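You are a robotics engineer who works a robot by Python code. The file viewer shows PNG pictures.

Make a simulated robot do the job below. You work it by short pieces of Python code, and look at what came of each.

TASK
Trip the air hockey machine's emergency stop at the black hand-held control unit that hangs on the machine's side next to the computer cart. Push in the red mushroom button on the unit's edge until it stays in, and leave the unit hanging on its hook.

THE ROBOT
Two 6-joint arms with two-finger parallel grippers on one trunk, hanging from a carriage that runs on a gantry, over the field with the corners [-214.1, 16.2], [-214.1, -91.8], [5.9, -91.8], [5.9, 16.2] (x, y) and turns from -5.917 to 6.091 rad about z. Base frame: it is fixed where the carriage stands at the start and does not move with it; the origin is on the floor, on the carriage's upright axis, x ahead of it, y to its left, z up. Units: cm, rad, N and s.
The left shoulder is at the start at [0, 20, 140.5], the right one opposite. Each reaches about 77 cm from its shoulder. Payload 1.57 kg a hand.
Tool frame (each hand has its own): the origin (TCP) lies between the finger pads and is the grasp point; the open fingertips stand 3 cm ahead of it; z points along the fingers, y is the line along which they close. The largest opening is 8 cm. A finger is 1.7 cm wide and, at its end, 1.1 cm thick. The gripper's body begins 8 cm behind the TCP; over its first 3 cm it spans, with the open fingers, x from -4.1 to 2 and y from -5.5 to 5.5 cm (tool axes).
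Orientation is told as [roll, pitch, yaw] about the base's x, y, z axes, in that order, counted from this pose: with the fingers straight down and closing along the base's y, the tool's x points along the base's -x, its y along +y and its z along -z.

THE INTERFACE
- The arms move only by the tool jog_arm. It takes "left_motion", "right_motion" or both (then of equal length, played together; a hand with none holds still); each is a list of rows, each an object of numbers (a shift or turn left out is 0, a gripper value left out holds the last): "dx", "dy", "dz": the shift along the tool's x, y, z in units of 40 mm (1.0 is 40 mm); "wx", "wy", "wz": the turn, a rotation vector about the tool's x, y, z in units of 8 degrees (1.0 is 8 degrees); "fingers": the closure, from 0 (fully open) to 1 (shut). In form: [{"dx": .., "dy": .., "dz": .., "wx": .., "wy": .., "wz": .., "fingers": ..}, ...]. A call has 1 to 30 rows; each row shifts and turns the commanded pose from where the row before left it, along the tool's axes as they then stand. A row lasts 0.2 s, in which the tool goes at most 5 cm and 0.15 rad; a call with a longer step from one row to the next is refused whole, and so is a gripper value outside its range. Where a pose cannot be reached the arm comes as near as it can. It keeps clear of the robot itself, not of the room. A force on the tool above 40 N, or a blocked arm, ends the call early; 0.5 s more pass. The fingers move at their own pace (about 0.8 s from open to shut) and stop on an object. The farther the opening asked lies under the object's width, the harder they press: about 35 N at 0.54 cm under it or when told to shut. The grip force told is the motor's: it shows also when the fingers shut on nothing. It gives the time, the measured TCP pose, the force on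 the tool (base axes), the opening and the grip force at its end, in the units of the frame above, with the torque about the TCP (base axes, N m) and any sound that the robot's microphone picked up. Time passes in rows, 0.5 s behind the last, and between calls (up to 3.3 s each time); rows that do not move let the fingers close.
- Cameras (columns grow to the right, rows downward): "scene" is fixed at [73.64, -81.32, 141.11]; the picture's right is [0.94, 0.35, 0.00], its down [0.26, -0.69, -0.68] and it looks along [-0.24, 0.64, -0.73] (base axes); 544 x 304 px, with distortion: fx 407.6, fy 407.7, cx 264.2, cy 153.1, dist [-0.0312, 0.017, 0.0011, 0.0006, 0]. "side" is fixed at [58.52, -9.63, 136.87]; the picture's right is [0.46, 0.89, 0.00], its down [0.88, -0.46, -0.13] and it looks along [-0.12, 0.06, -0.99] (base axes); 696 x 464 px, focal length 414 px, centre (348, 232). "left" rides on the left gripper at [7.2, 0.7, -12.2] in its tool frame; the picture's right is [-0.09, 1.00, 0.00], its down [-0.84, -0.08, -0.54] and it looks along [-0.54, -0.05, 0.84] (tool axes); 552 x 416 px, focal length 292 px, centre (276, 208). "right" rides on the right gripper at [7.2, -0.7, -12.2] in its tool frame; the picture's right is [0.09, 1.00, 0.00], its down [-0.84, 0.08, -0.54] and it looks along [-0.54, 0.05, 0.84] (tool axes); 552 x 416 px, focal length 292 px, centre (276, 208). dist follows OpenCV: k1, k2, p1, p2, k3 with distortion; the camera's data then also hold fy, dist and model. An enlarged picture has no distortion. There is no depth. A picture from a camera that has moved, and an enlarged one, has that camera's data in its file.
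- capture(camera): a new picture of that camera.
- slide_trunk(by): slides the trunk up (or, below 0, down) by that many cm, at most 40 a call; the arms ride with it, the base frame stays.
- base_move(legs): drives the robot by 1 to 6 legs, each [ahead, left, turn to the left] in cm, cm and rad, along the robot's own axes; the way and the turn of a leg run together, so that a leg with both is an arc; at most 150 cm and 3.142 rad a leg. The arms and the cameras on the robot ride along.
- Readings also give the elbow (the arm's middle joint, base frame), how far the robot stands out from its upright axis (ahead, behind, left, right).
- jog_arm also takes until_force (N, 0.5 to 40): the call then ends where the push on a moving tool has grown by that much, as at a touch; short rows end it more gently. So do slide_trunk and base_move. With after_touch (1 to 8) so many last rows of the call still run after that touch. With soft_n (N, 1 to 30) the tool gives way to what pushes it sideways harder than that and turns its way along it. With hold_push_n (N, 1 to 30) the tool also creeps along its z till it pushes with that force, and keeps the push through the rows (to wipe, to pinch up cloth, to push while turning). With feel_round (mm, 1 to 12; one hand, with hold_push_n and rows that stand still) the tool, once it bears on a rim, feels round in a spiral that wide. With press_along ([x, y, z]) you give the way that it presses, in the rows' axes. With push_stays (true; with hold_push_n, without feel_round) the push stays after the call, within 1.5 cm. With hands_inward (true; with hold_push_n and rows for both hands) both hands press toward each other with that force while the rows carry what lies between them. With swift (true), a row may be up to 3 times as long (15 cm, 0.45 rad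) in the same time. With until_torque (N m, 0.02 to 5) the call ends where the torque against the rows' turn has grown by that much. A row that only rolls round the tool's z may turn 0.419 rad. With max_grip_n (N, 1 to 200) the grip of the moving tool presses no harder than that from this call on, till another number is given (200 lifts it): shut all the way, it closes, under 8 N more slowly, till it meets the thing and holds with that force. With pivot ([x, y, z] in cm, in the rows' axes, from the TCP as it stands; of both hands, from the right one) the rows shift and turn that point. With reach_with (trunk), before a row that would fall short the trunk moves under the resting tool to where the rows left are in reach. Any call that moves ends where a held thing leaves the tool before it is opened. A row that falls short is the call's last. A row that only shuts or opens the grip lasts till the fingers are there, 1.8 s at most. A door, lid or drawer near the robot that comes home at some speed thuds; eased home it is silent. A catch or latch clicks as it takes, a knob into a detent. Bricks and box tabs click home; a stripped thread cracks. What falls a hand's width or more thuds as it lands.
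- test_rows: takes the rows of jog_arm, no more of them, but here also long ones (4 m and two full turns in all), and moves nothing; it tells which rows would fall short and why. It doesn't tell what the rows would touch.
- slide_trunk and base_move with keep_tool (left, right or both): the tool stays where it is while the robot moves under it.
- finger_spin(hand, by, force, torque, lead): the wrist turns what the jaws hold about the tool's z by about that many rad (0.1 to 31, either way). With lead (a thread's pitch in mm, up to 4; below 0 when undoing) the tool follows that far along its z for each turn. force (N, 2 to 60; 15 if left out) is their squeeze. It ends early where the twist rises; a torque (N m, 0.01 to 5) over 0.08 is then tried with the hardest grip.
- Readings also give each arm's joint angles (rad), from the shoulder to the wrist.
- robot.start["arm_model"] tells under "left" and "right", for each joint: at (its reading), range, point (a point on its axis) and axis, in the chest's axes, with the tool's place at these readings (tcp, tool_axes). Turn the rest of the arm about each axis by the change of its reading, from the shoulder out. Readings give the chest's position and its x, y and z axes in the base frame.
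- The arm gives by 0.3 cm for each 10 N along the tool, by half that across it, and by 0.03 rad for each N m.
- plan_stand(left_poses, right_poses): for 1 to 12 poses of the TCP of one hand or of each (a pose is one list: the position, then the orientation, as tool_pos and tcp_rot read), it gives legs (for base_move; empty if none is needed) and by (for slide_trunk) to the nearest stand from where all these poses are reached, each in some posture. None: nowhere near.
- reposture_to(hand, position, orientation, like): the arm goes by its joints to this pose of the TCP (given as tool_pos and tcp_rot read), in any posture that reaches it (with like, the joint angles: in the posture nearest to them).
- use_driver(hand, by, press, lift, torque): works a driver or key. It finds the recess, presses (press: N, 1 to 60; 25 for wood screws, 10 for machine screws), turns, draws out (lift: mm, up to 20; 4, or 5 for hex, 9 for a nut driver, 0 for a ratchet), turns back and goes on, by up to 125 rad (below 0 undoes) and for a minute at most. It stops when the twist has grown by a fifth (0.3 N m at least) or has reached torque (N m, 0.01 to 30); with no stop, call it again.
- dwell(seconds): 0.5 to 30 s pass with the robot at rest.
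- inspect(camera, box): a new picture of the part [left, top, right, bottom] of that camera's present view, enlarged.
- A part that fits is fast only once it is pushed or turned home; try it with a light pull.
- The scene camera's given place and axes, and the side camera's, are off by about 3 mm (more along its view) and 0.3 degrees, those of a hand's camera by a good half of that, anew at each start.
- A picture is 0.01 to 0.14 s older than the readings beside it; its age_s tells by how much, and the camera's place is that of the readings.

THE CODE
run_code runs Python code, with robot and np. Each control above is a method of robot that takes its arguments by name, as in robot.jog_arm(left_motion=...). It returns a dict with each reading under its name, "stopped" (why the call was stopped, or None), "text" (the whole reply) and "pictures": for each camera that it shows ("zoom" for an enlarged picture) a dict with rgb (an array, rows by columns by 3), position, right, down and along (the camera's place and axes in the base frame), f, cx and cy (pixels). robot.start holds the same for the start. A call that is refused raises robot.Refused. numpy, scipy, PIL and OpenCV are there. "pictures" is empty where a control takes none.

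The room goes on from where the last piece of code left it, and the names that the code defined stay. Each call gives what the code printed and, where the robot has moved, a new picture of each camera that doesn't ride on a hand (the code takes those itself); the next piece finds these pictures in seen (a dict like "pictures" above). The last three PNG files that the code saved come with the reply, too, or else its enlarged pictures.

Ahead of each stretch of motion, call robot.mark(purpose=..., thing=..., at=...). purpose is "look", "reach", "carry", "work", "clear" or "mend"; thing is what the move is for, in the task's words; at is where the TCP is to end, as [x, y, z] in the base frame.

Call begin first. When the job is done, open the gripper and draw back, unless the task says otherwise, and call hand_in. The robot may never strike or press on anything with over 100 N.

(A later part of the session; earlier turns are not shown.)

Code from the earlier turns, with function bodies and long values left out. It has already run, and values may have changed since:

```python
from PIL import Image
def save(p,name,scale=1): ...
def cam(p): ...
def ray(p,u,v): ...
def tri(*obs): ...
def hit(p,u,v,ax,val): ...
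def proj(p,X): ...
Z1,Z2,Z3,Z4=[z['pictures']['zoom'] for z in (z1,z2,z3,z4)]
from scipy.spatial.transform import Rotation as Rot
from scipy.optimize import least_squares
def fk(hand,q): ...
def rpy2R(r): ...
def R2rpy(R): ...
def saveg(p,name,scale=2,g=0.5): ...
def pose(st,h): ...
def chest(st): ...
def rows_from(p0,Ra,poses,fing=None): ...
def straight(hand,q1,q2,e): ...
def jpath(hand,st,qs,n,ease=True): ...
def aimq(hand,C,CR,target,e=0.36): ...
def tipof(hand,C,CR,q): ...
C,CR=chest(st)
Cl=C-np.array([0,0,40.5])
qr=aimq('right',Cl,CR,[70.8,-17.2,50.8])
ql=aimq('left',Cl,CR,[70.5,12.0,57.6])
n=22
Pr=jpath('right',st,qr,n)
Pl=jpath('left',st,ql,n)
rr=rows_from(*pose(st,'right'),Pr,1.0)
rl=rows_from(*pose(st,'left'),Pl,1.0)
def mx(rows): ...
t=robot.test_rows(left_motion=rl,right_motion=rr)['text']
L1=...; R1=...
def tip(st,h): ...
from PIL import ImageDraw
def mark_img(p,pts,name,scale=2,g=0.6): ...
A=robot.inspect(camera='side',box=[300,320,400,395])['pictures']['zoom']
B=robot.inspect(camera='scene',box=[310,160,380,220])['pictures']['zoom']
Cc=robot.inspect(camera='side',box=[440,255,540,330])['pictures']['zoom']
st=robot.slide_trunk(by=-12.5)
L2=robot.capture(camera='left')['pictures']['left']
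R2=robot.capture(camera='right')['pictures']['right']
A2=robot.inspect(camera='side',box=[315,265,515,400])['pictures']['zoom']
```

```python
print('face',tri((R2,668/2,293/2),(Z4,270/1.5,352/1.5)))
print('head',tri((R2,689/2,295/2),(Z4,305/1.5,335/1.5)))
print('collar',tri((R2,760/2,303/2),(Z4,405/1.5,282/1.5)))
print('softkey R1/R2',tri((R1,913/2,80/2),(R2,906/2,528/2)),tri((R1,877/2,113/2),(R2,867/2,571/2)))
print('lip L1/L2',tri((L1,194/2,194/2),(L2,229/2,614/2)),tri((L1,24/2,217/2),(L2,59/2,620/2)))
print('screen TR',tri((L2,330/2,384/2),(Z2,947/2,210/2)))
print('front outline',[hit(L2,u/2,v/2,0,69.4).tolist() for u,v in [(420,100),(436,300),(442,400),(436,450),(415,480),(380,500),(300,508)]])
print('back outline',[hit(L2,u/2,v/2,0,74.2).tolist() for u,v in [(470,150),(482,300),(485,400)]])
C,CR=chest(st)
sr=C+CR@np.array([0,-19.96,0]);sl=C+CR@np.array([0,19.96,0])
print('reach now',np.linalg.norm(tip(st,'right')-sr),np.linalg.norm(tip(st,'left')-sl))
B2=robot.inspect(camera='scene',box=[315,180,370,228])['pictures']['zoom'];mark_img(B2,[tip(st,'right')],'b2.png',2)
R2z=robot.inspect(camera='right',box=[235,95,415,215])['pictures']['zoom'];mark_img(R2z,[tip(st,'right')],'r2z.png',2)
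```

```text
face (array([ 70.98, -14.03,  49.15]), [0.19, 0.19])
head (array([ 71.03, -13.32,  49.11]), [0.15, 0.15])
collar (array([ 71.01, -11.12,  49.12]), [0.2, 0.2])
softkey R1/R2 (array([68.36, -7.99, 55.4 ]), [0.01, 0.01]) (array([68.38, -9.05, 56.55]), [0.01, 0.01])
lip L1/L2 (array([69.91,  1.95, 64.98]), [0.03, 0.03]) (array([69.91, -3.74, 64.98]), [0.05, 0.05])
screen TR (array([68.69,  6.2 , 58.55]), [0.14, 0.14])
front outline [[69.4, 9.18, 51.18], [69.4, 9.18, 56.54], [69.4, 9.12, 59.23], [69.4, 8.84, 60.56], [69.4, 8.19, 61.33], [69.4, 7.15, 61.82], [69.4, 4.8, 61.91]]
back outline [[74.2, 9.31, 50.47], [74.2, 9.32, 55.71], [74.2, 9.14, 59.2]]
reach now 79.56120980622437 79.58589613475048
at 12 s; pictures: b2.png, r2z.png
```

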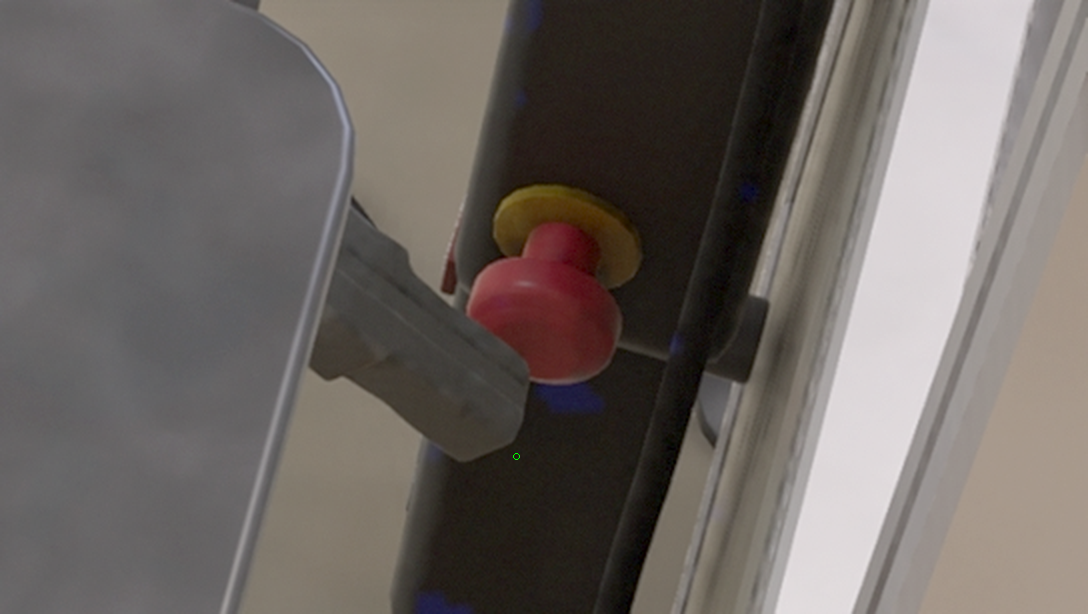

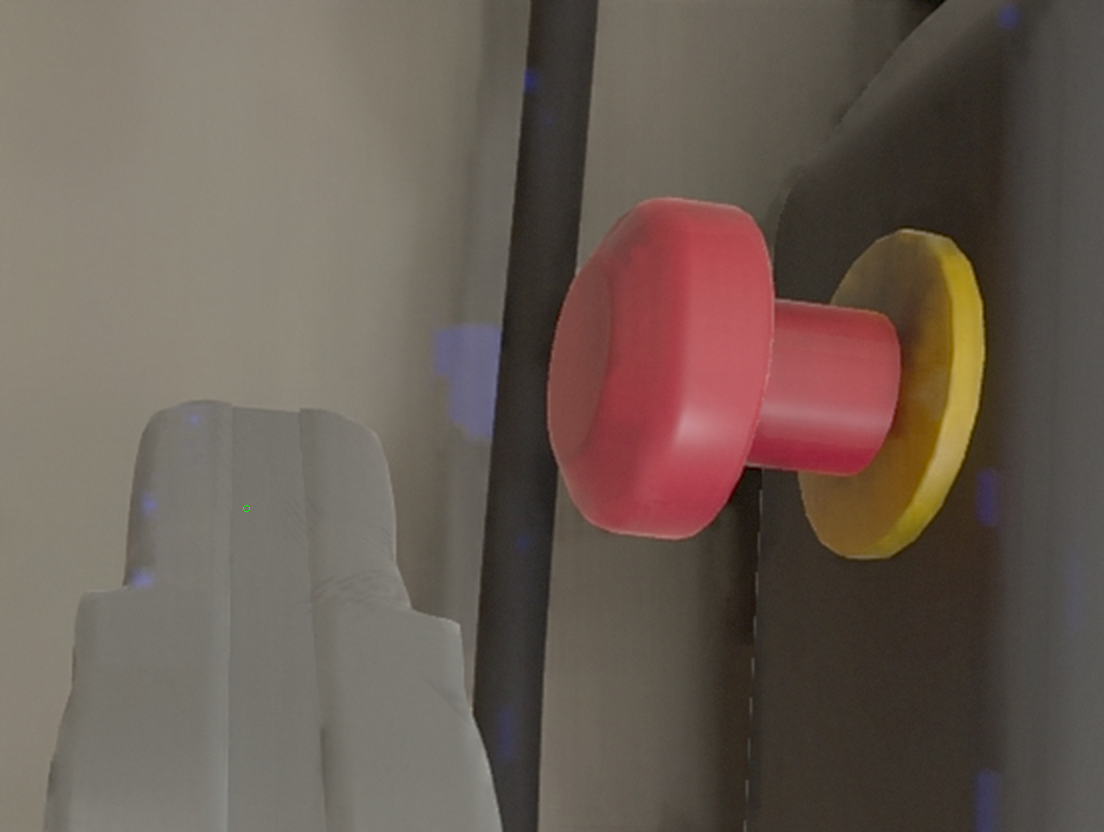

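```python
robot.mark(purpose='reach',thing='red mushroom button',at=[68.6,-16.0,51.1])
st=robot.base_move(legs=[[0,0,float(np.radians(4.5))]],keep_tool='right');print(st['text'])
print(tip(st,'right'),tip(st,'left'))
C,CR=chest(st)
for h,tg in (('right',[70.9,-15.2,49.1]),('right',[70.9,-13.5,49.1]),('left',[70.7,10.2,60.7])):
    print(h,tipof(h,C,CR,aimq(h,C,CR,tg)))
```

```text
clock: 13.7
left_tool_pos: [66.76, 16.99, 59.31]
left_tcp_rot: [-0.002, -1.01, 0.003]
left_wrist_force: [0.4, 0.6, -0.2]
left_torque: [-0.04, -0.02, -0.01]
left_opening: 0.02
left_grasp_force: 18.7
left_joint angles: [-0.204, 0.855, 0.0, 0.354, 0.023, -0.199, -0.023]
left_elbow: [26.58, 16.85, 82.82]
right_tool_pos: [68.5, -17.62, 52.82]
right_tcp_rot: [-0.004, -0.906, 0.088]
right_wrist_force: [-0.5, -0.3, -0.4]
right_torque: [-0.02, -0.01, 0.03]
right_opening: 0.0
right_grasp_force: 24.5
right_joint angles: [0.129, 0.569, 0.0, 0.723, 0.009, -0.386, -0.014]
right_elbow: [28.91, -20.69, 76.23]
trunk travel left (down, up): [0.0, 63.6]
robot x, y, heading: [5.74, -2.82, 0.206]
stands out: [66.6, 9.4, 27.4, 30.9]
chest position: [5.96, -2.7, 100.05]
chest axes: [[0.9783, 0.2071, 0.0], [-0.2071, 0.9783, -0.0001], [-0.0001, 0.0001, 1.0]]
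[ 70.85302677 -17.42444406  50.96931827] [69.30049702 16.99162149 57.71442103]
right [ 70.89922244 -15.20323953  49.09542276]
right [ 70.77135531 -13.52173325  49.2026579 ]
left [70.73791031 10.1951852  60.66580846]
at 14 s; pictures: scene, side
```

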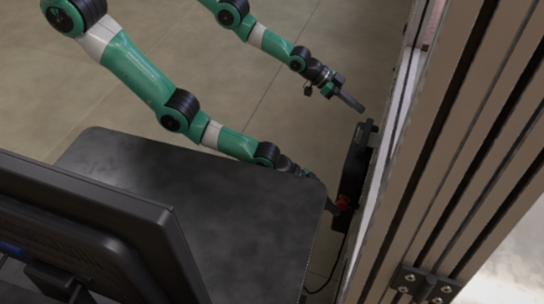

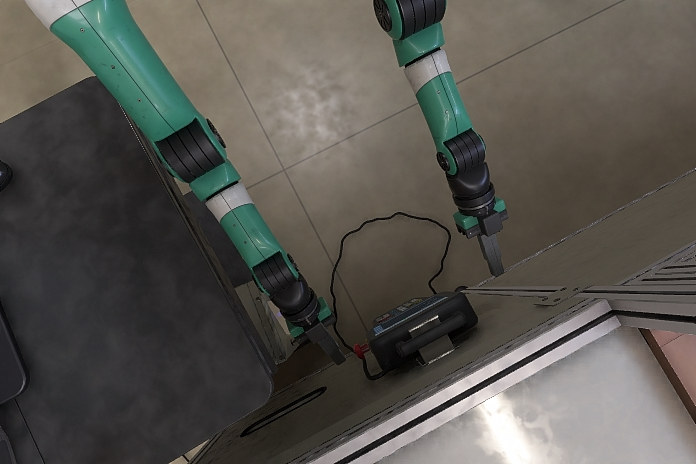

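```python
def fkpose(st,h):
    C,CR=chest(st);p,R,_=fk(h,st[h+'_joint angles']);return C+CR@p,CR@R
qr=aimq('right',C,CR,[70.9,-15.8,48.95],0.33);ql=aimq('left',C,CR,[70.7,10.4,60.5],0.33)
n=8
Pr=jpath('right',st,qr,n);Pl=jpath('left',st,ql,n)
print(fkpose(st,'right')[0]-pose(st,'right')[0],fkpose(st,'left')[0]-pose(st,'left')[0])
rr=rows_from(*fkpose(st,'right'),Pr);rl=rows_from(*fkpose(st,'left'),Pl)
t=robot.test_rows(left_motion=rl,right_motion=rr)['text'];print(t)
if 'every row' in t:
    robot.mark(purpose='reach',thing='red mushroom button and the opposite edge of the hand-held control unit',at=np.round(Pr[-1][0],1).tolist())
    st=robot.jog_arm(left_motion=rl,right_motion=rr);print(st['text'])
    print(tip(st,'right'),tip(st,'left'))
    L3=robot.capture(camera='left')['pictures']['left'];R3=robot.capture(camera='right')['pictures']['right']
    mark_img(L3,[tip(st,'left')],'l3.png');mark_img(R3,[tip(st,'right')],'r3.png')
    A3=robot.inspect(camera='side',box=[315,265,515,400])['pictures']['zoom'];mark_img(A3,[tip(st,'right'),tip(st,'left')],'a3.png',2)
```

```text
[-0.05980654  0.11939875 -0.04103169] [-0.02516517  0.03435123 -0.04180764]
every row is in reach
clock: 15.8
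left_tool_pos: [68.17, 10.45, 62.08]
left_tcp_rot: [-0.001, -1.048, -0.095]
left_wrist_force: [-0.3, -0.1, -0.7]
left_torque: [0.01, -0.01, 0.0]
left_opening: 0.02
left_grasp_force: 18.5
left_joint angles: [-0.304, 0.918, 0.0, 0.309, -0.007, -0.18, 0.009]
left_elbow: [27.89, 14.4, 84.57]
right_tool_pos: [68.54, -16.3, 50.8]
right_tcp_rot: [-0.001, -0.879, 0.103]
right_wrist_force: [-0.6, 0.7, 0.2]
right_torque: [0.01, -0.03, 0.03]
right_opening: 0.0
right_grasp_force: 24.2
right_joint angles: [0.103, 0.73, 0.0, 0.323, -0.026, -0.175, 0.028]
right_elbow: [32.66, -19.98, 79.85]
left joints allow a turn about the tool's z of: [3.142, -3.142]
right joints allow a turn about the tool's z of: [3.142, -3.142]
trunk travel left (down, up): [0.0, 63.6]
robot x, y, heading: [5.74, -2.82, 0.206]
stands out: [66.7, 9.4, 27.9, 29.6]
chest position: [5.97, -2.68, 100.06]
chest axes: [[0.9783, 0.2072, 0.0002], [-0.2072, 0.9783, 0.0], [-0.0002, 0.0, 1.0]]
[ 70.83836716 -16.06544344  48.88623626] [70.75727275 10.2004534  60.58208605]
at 16 s; pictures: scene, side, l3.png, r3.png, a3.png
```

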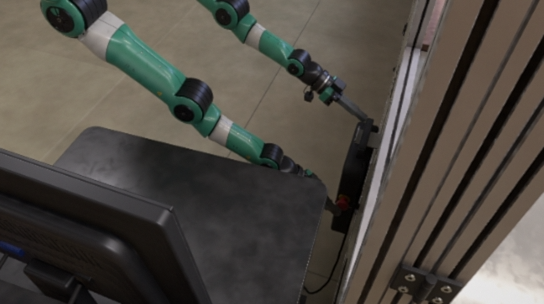

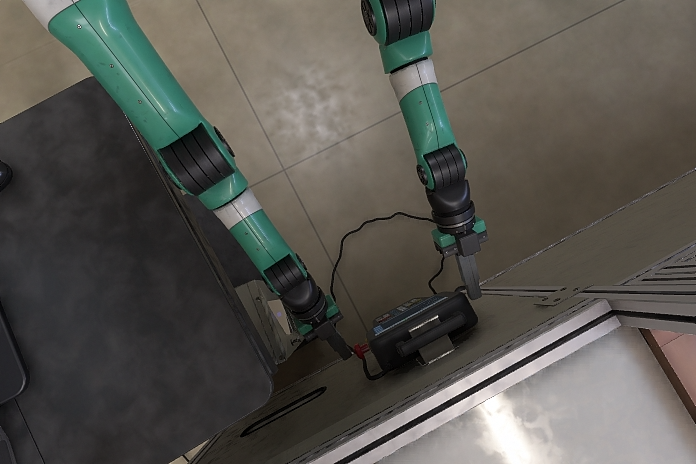

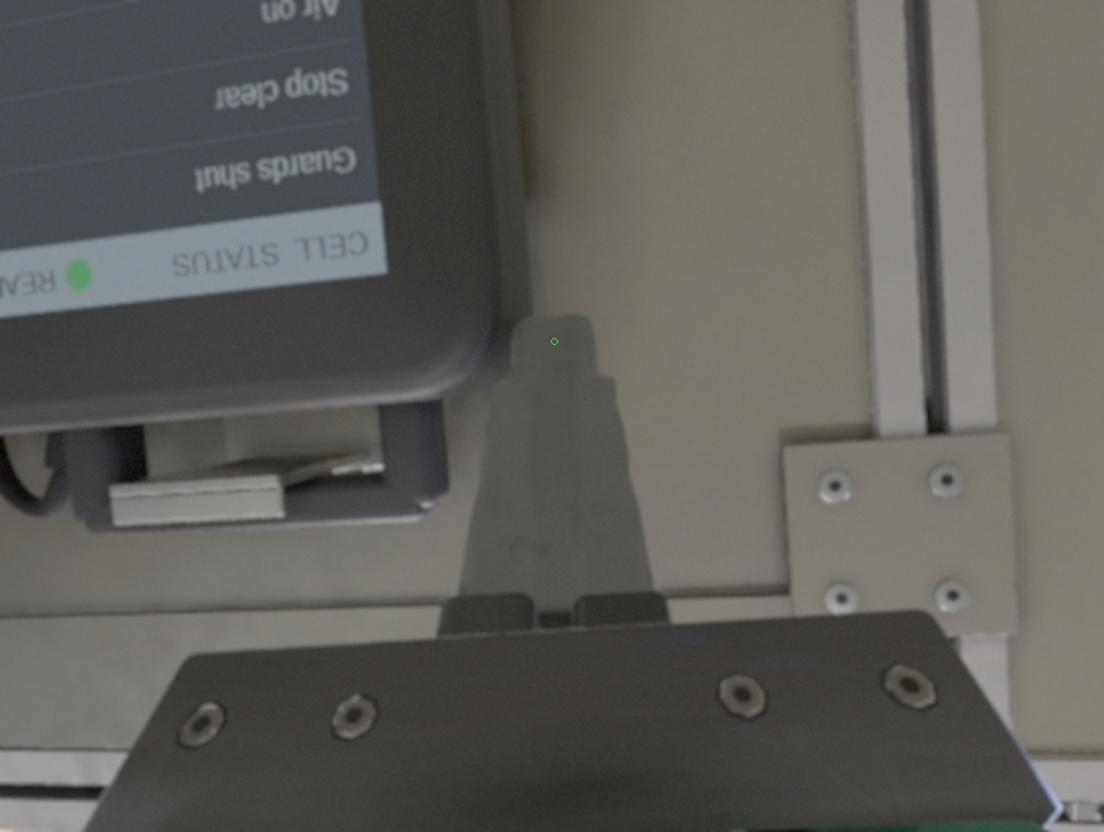

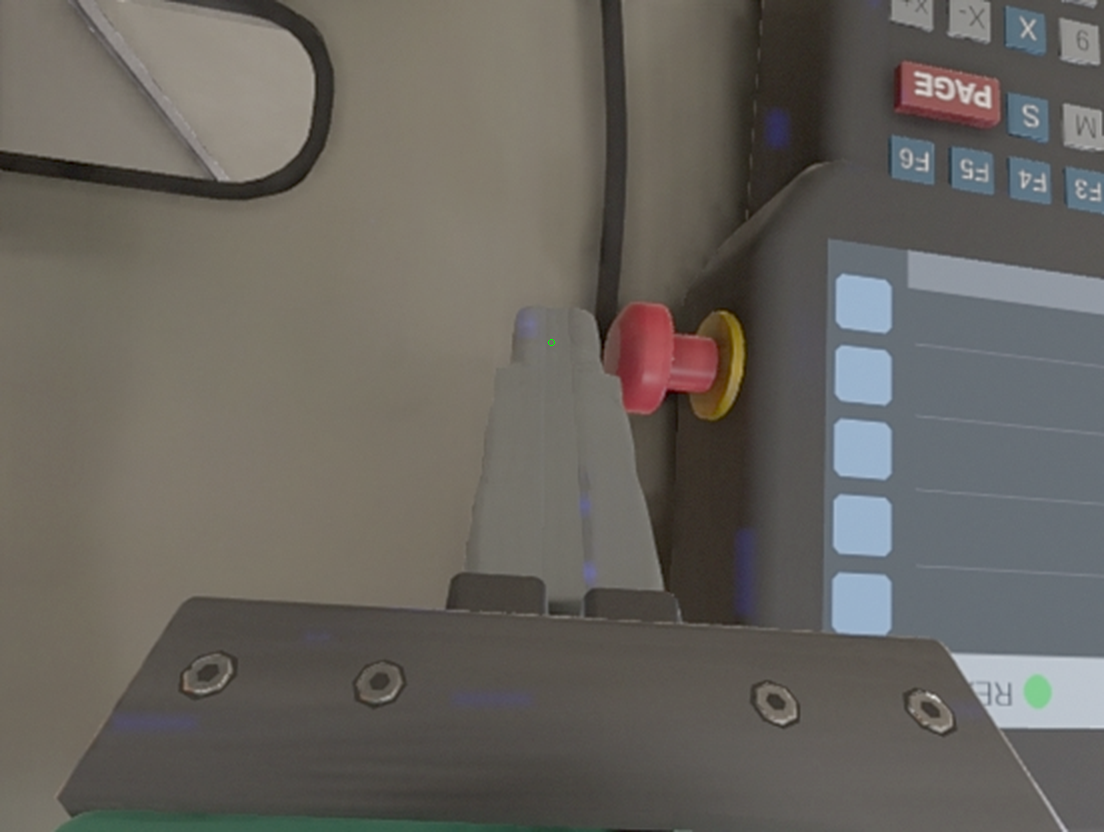

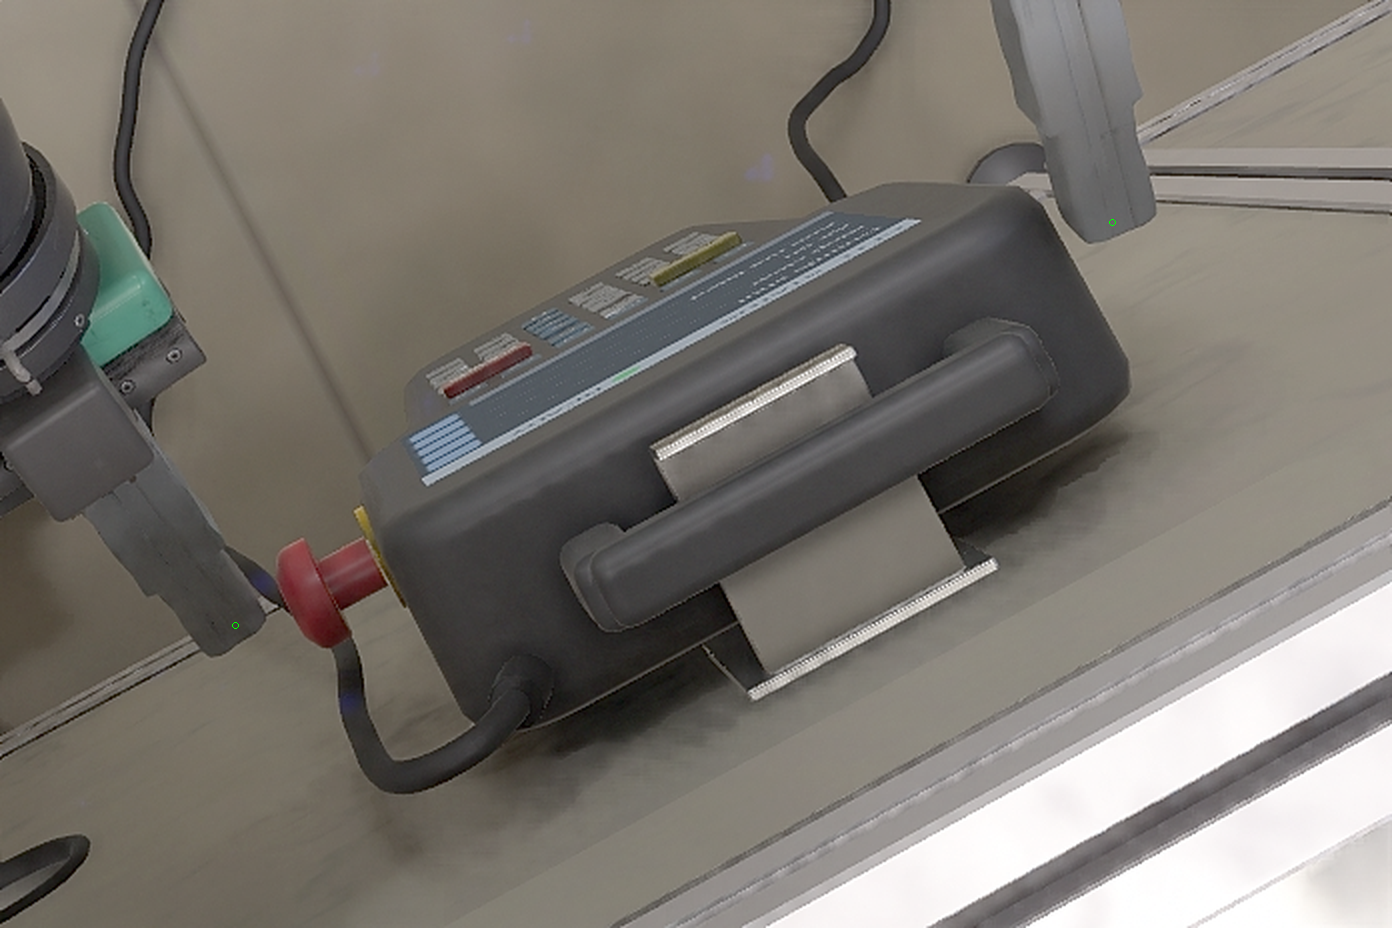

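```python
def swing(st,h,dys):
    C,CR=chest(st);s=C+CR@np.array([0,19.96 if h=='left' else -19.96,0]);p,R=pose(st,h);r=(tip(st,h)-s)[0]
    P=[]
    for d in dys:
        Q=Rot.from_rotvec([0,0,d/r]).as_matrix();P.append((s+Q@(p-s),Q@R))
    return rows_from(p,R,P),P[-1][0]
def look(tag):
    L=robot.capture(camera='left')['pictures']['left'];R=robot.capture(camera='right')['pictures']['right']
    A=robot.inspect(camera='side',box=[315,265,515,400])['pictures']['zoom']
    mark_img(L,[],f'l{tag}.png');mark_img(R,[],f'r{tag}.png');mark_img(A,[],f'a{tag}.png',2);return L,R,A
dr=[0.3,0.6,0.85]+list(0.85+0.1*np.arange(1,8));dl=[-0.25,-0.42,-0.5]+list(-0.5-0.05*np.arange(1,8))
rr,er=swing(st,'right',dr);rl,el=swing(st,'left',dl)
t=robot.test_rows(left_motion=rl,right_motion=rr)['text'];print(t)
if 'every row' in t:
    robot.mark(purpose='work',thing='red mushroom button',at=np.round(er+[0,0.8,0],1).tolist())
    st=robot.jog_arm(left_motion=rl,right_motion=rr,until_force=28);print(st['text'])
    print(tip(st,'right'),tip(st,'left'));V4=look(4)
```

```text
every row is in reach
clock: 18.3
left_tool_pos: [67.94, 10.2, 61.99]
left_tcp_rot: [0.006, -1.052, -0.102]
left_wrist_force: [0.7, 6.8, 0.3]
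left_torque: [0.14, 0.01, 0.13]
left_opening: 0.02
left_grasp_force: 18.3
left_joint angles: [-0.309, 0.894, 0.0, 0.358, -0.01, -0.201, 0.009]
left_elbow: [27.51, 14.1, 83.89]
right_tool_pos: [68.29, -14.53, 50.9]
right_tcp_rot: [-0.002, -0.874, 0.127]
right_wrist_force: [0.9, -3.6, -0.2]
right_torque: [-0.03, 0.0, -0.11]
right_opening: 0.0
right_grasp_force: 23.8
right_joint angles: [0.08, 0.724, 0.0, 0.344, -0.01, -0.194, 0.01]
right_elbow: [32.6, -19.69, 79.66]
left joints allow a turn about the tool's z of: [3.142, -3.142]
right joints allow a turn about the tool's z of: [3.142, -3.142]
trunk travel left (down, up): [0.0, 63.6]
robot x, y, heading: [5.74, -2.81, 0.206]
stands out: [66.6, 9.4, 27.9, 28.3]
chest position: [5.9, -2.64, 100.04]
chest axes: [[0.9783, 0.2073, 0.0003], [-0.2073, 0.9783, 0.0005], [-0.0002, -0.0005, 1.0]]
heard: click
[ 70.57293263 -14.24454737  48.97471161] [70.53349529  9.95263617 60.50252115]
at 18 s; pictures: scene, side, l4.png, r4.png, a4.png
```

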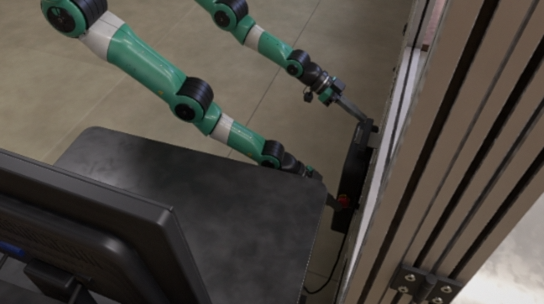

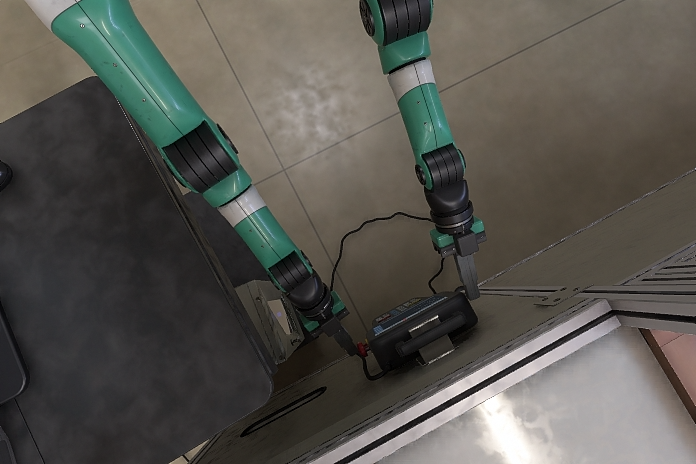

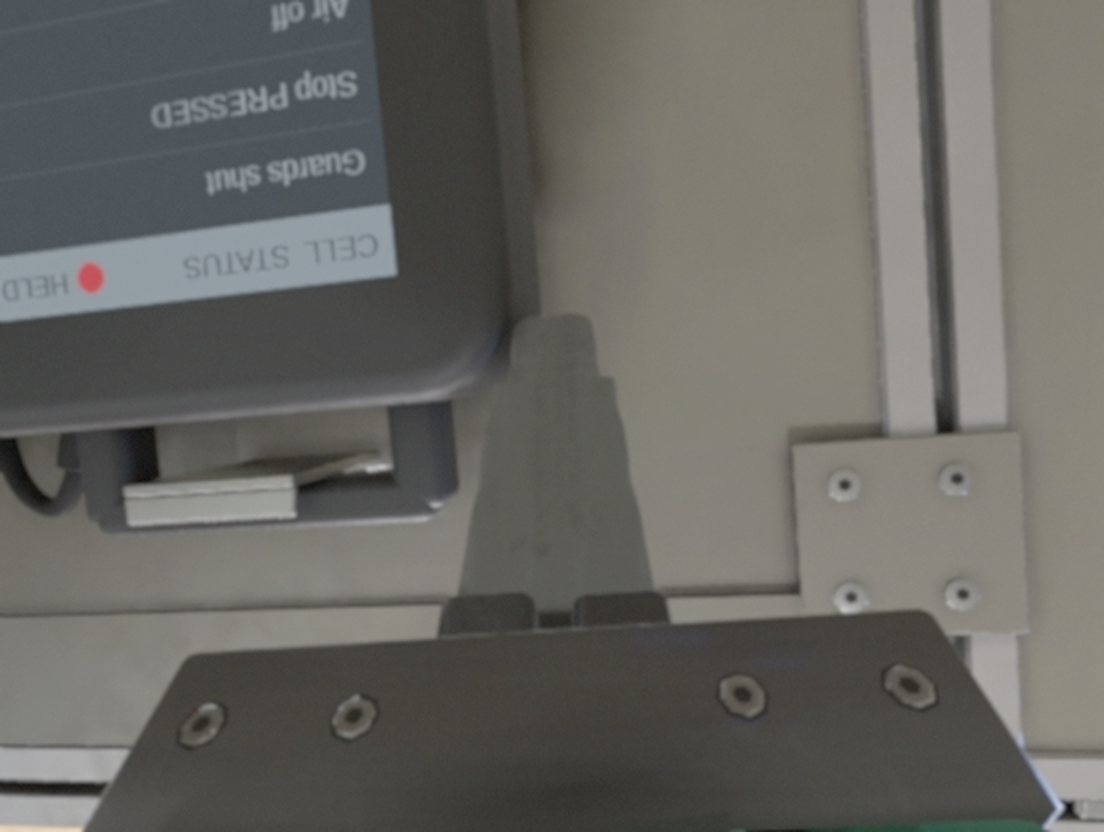

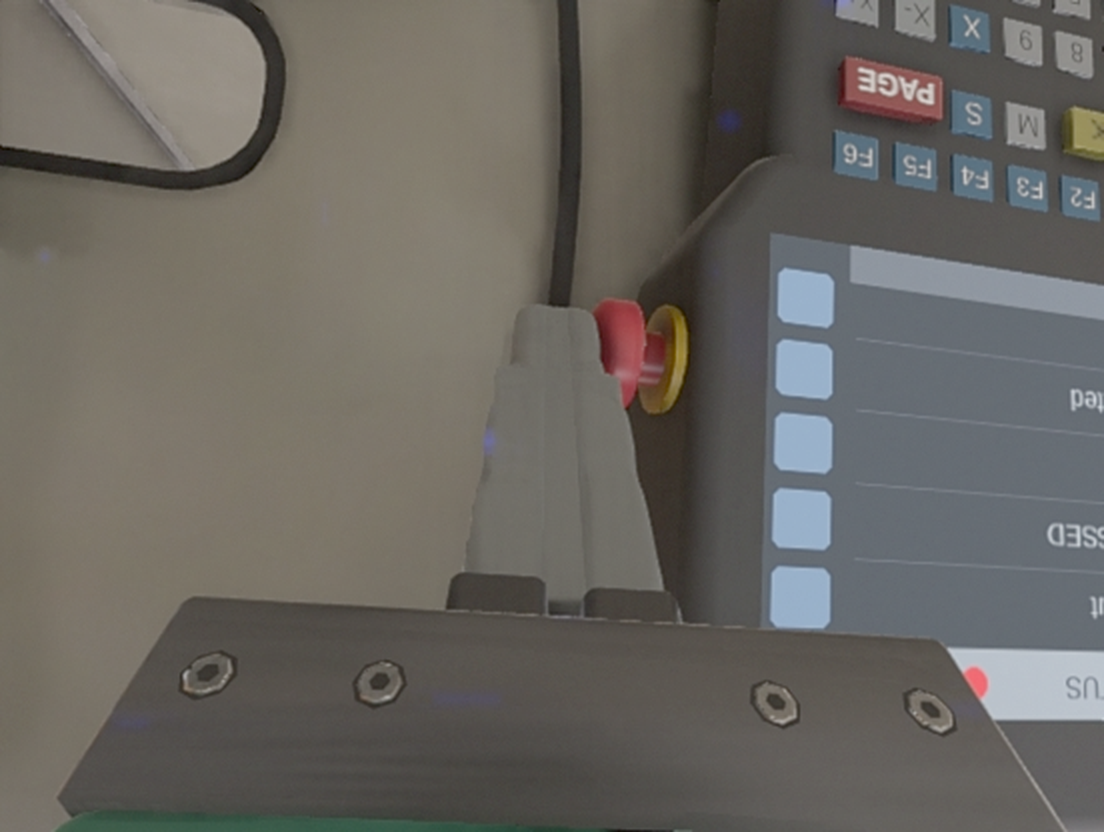

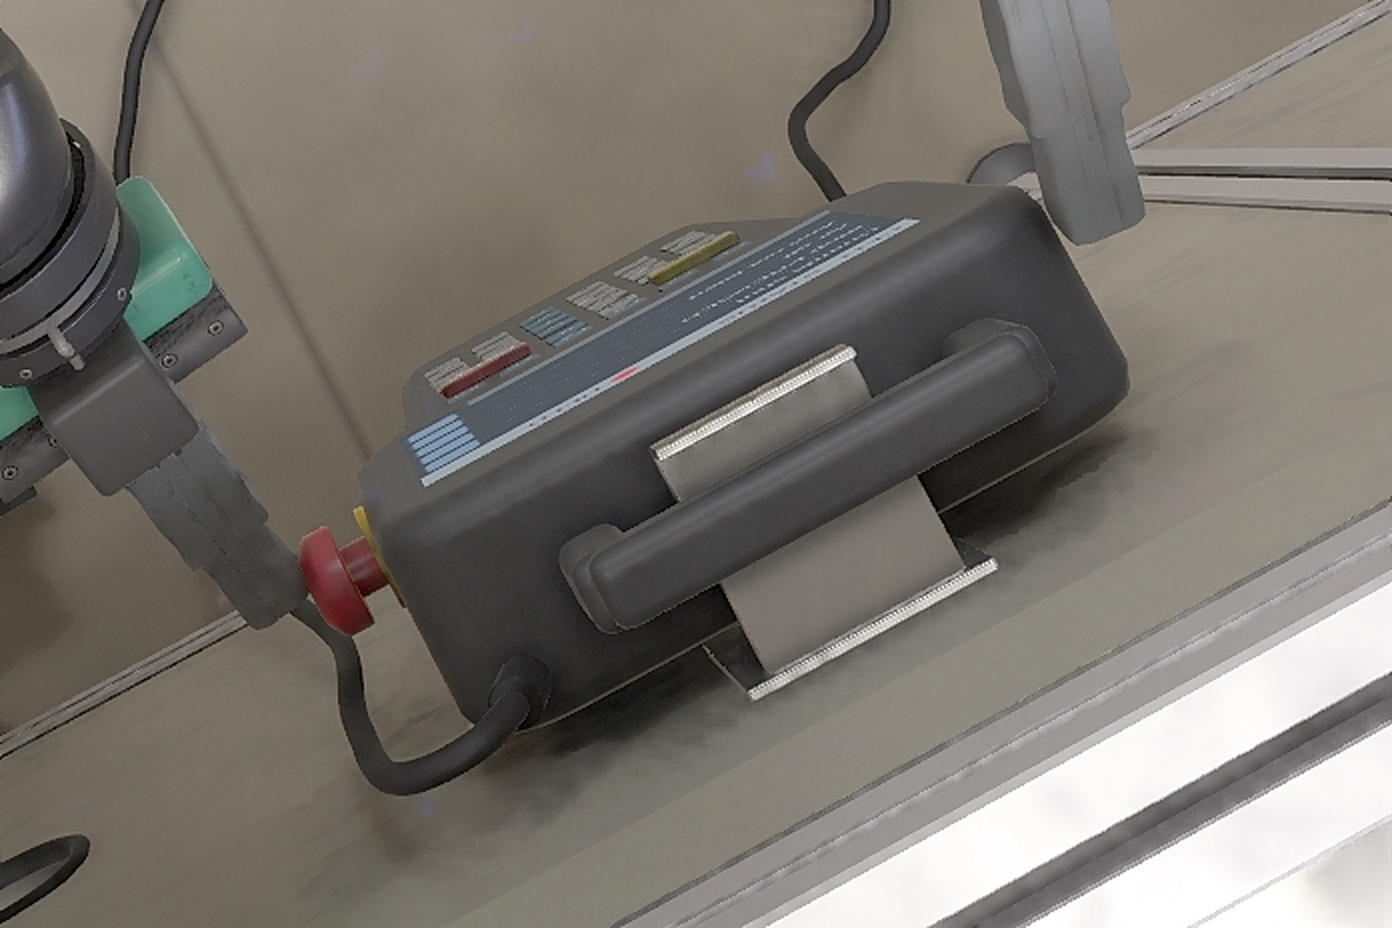

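```python
bx=np.array([0,0,0.3,1.2,2.6,4.2,5.8,7.2,8.2,8.8,9.0])
yr=[-0.4,-0.9,-1.2,-1.3,-1.2,-0.9,-0.4,0.2,0.7,1.0,1.1];yl=[0.6,1.2,1.6,1.9,2.1,2.3,2.5,2.7,2.9,3.0,3.0]
fg=[1]*6+[0]*5
pr,Rr=pose(st,'right');pl,Rl=pose(st,'left')
Pr=[(pr+[-b,y,0.1*b],Rr) for b,y in zip(bx,yr)];Pl=[(pl+[-b,y,0.1*b],Rl) for b,y in zip(bx,yl)]
rr=rows_from(pr,Rr,Pr,fg);rl=rows_from(pl,Rl,Pl,fg)
C,CR=chest(st);q=np.array(st['right_joint angles']);els=[]
for P,Q in Pr:
    def res(x):
        p,R,_=fk('right',x);return np.r_[C+CR@p-P,20*Rot.from_matrix((CR@R).T@Q).as_rotvec(),0.01*(x-q)]
    q=least_squares(res,q).x;els.append(C+CR@fk('right',q)[2][3])
print(np.round(els,1).tolist(),q.round(2))
t=robot.test_rows(left_motion=rl,right_motion=rr)['text'];print(t)
if 'every row' in t and min(e[1] for e in els)>-20.8:
    robot.mark(purpose='clear',thing='red mushroom button and hand-held control unit',at=np.round(Pr[-1][0],1).tolist())
    st=robot.jog_arm(left_motion=rl,right_motion=rr);print(st['text'])
    V5=look(5)
```

```text
[[31.8, -19.5, 78.9], [31.6, -19.7, 78.7], [30.7, -20.0, 77.8], [28.9, -20.2, 76.2], [26.7, -20.3, 74.6], [24.6, -20.3, 73.3], [22.8, -20.3, 72.4], [21.2, -20.3, 71.8], [20.2, -20.2, 71.4], [19.6, -20.2, 71.2], [19.4, -20.2, 71.1]] [ 0.01  0.21 -0.    1.3  -0.1  -0.64  0.13]
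every row is in reach
clock: 21.0
left_tool_pos: [59.07, 12.9, 62.72]
left_tcp_rot: [-0.005, -1.048, -0.101]
left_wrist_force: [0.4, 0.3, -0.3]
left_torque: [0.01, 0.04, 0.03]
left_opening: 8.01
left_grasp_force: 0.0
left_joint angles: [-0.255, 0.374, 0.0, 1.379, 0.08, -0.705, -0.087]
left_elbow: [15.95, 15.92, 73.33]
right_tool_pos: [59.4, -13.51, 51.93]
right_tcp_rot: [0.001, -0.877, 0.129]
right_wrist_force: [-0.3, 0.9, 0.0]
right_torque: [0.0, 0.01, 0.0]
right_opening: 7.97
right_grasp_force: 0.1
right_joint angles: [0.007, 0.209, 0.0, 1.299, -0.093, -0.635, 0.122]
right_elbow: [19.33, -20.33, 71.1]
left joints allow a turn about the tool's z of: [2.793, -2.967]
right joints allow a turn about the tool's z of: [2.793, -3.142]
trunk travel left (down, up): [0.0, 63.6]
robot x, y, heading: [5.74, -2.82, 0.206]
stands out: [59.6, 9.4, 27.7, 27.0]
chest position: [5.96, -2.79, 100.02]
chest axes: [[0.9783, 0.2072, 0.0], [-0.2072, 0.9783, 0.0], [0.0, 0.0, 1.0]]
at 21 s; pictures: scene, side, l5.png, r5.png, a5.png
```

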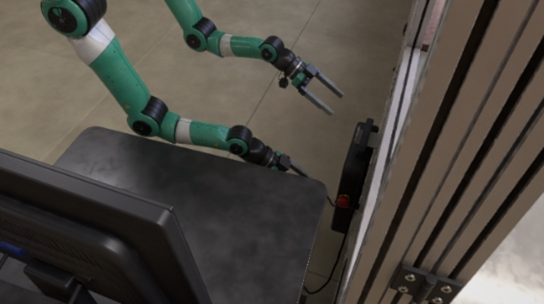

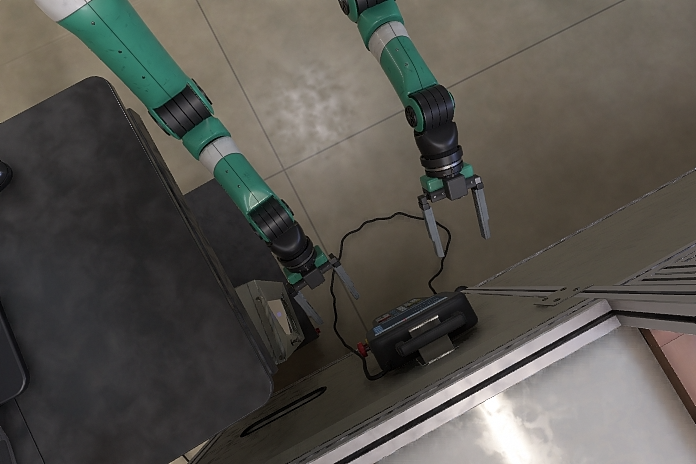

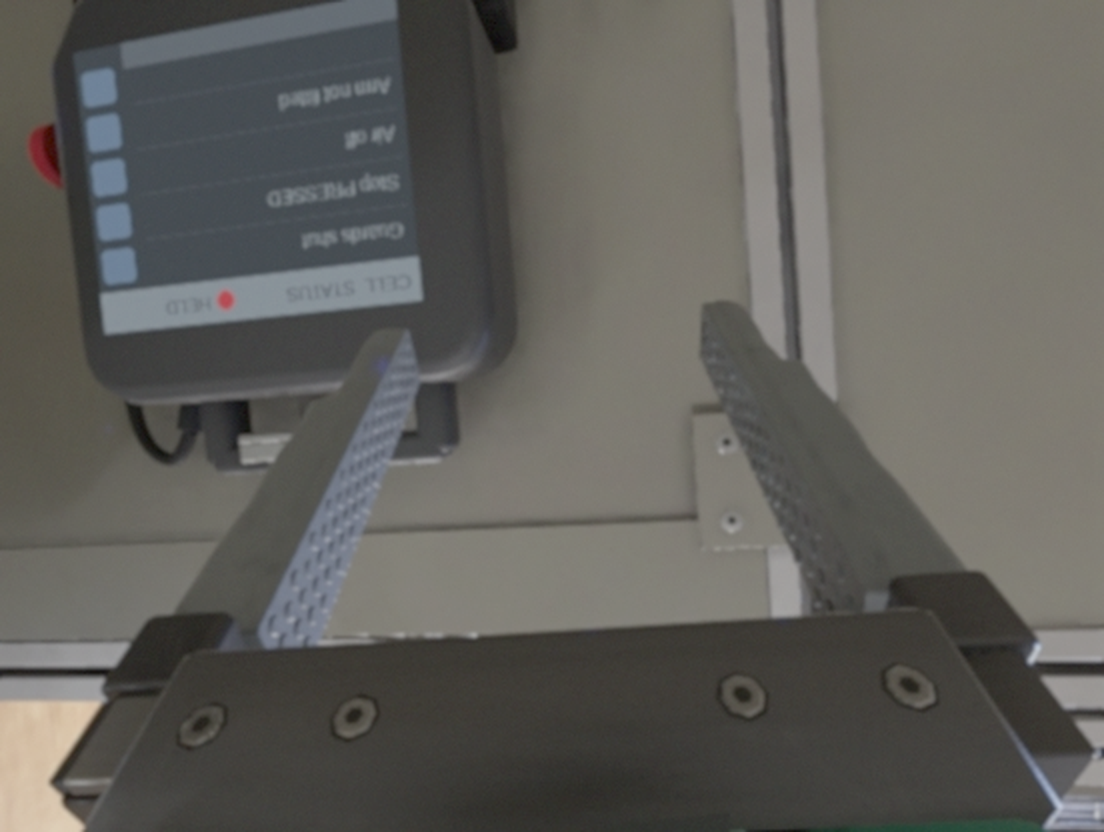

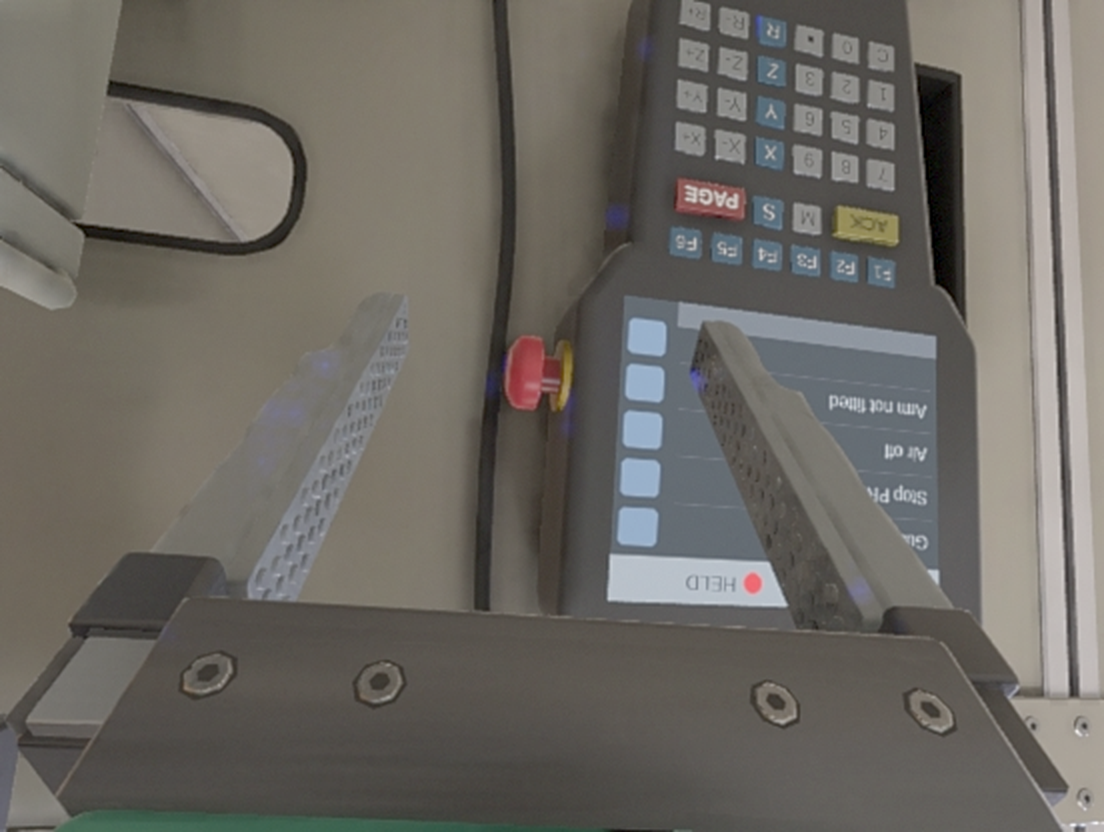

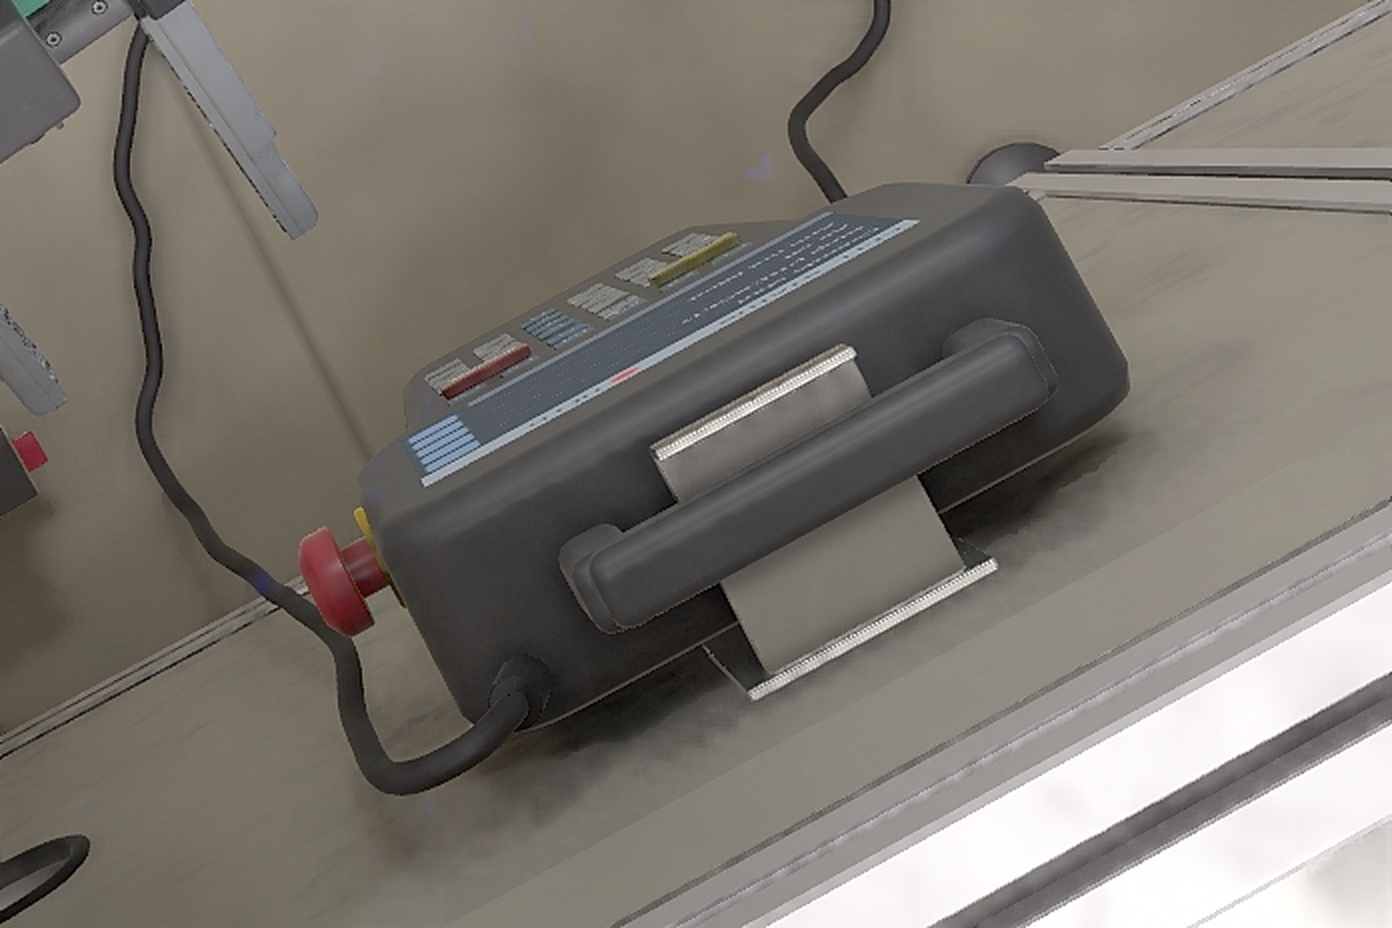

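```python
robot.mark(purpose='clear',thing='hand-held control unit',at=np.round(pose(st,'right')[0]+[0,0,25],1).tolist())
st=robot.slide_trunk(by=25);print(st['text'])
A6=robot.inspect(camera='side',box=[340,320,420,385])['pictures']['zoom']
Image.fromarray(np.hstack([Z4['rgb'],A6['rgb']]).astype('uint8')).save('cmp.png')
```

```text
clock: 24.5
left_tool_pos: [59.1, 12.86, 87.64]
left_tcp_rot: [-0.005, -1.048, -0.101]
left_wrist_force: [0.0, 0.3, 0.5]
left_torque: [0.0, -0.02, -0.02]
left_opening: 8.01
left_grasp_force: 0.0
left_joint angles: [-0.257, 0.374, 0.0, 1.375, 0.08, -0.703, -0.089]
left_elbow: [16.05, 16.19, 98.0]
right_tool_pos: [59.38, -13.38, 76.75]
right_tcp_rot: [0.001, -0.877, 0.129]
right_wrist_force: [-0.1, -0.2, 0.3]
right_torque: [0.03, -0.02, 0.03]
right_opening: 7.97
right_grasp_force: 0.0
right_joint angles: [0.007, 0.211, 0.0, 1.293, -0.093, -0.632, 0.122]
right_elbow: [19.43, -20.52, 96.05]
trunk travel left (down, up): [-25.0, 38.6]
robot x, y, heading: [5.74, -2.82, 0.206]
stands out: [59.6, 9.4, 27.7, 27.0]
chest position: [5.88, -2.73, 125.04]
chest axes: [[0.9783, 0.2072, 0.0], [-0.2072, 0.9783, 0.0], [0.0, 0.0, 1.0]]
at 25 s; pictures: scene, side, cmp.png
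```

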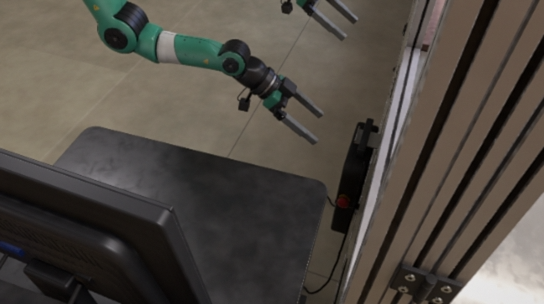

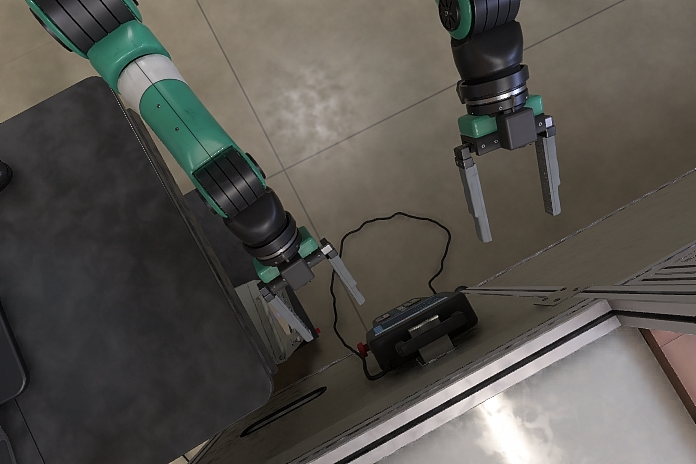

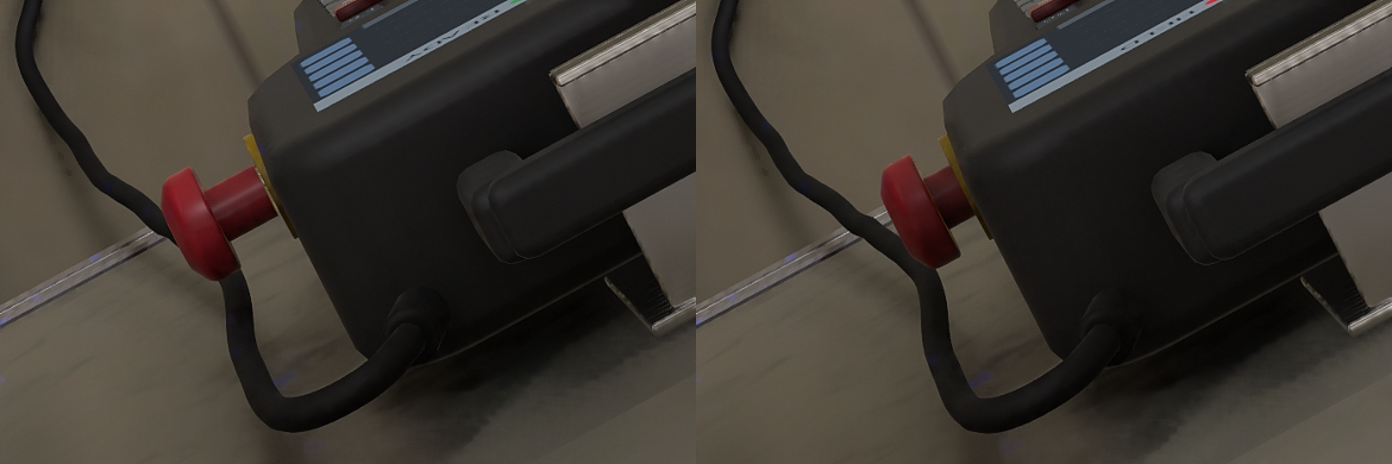

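Request:
hand_in()

```text
Handed in.
```

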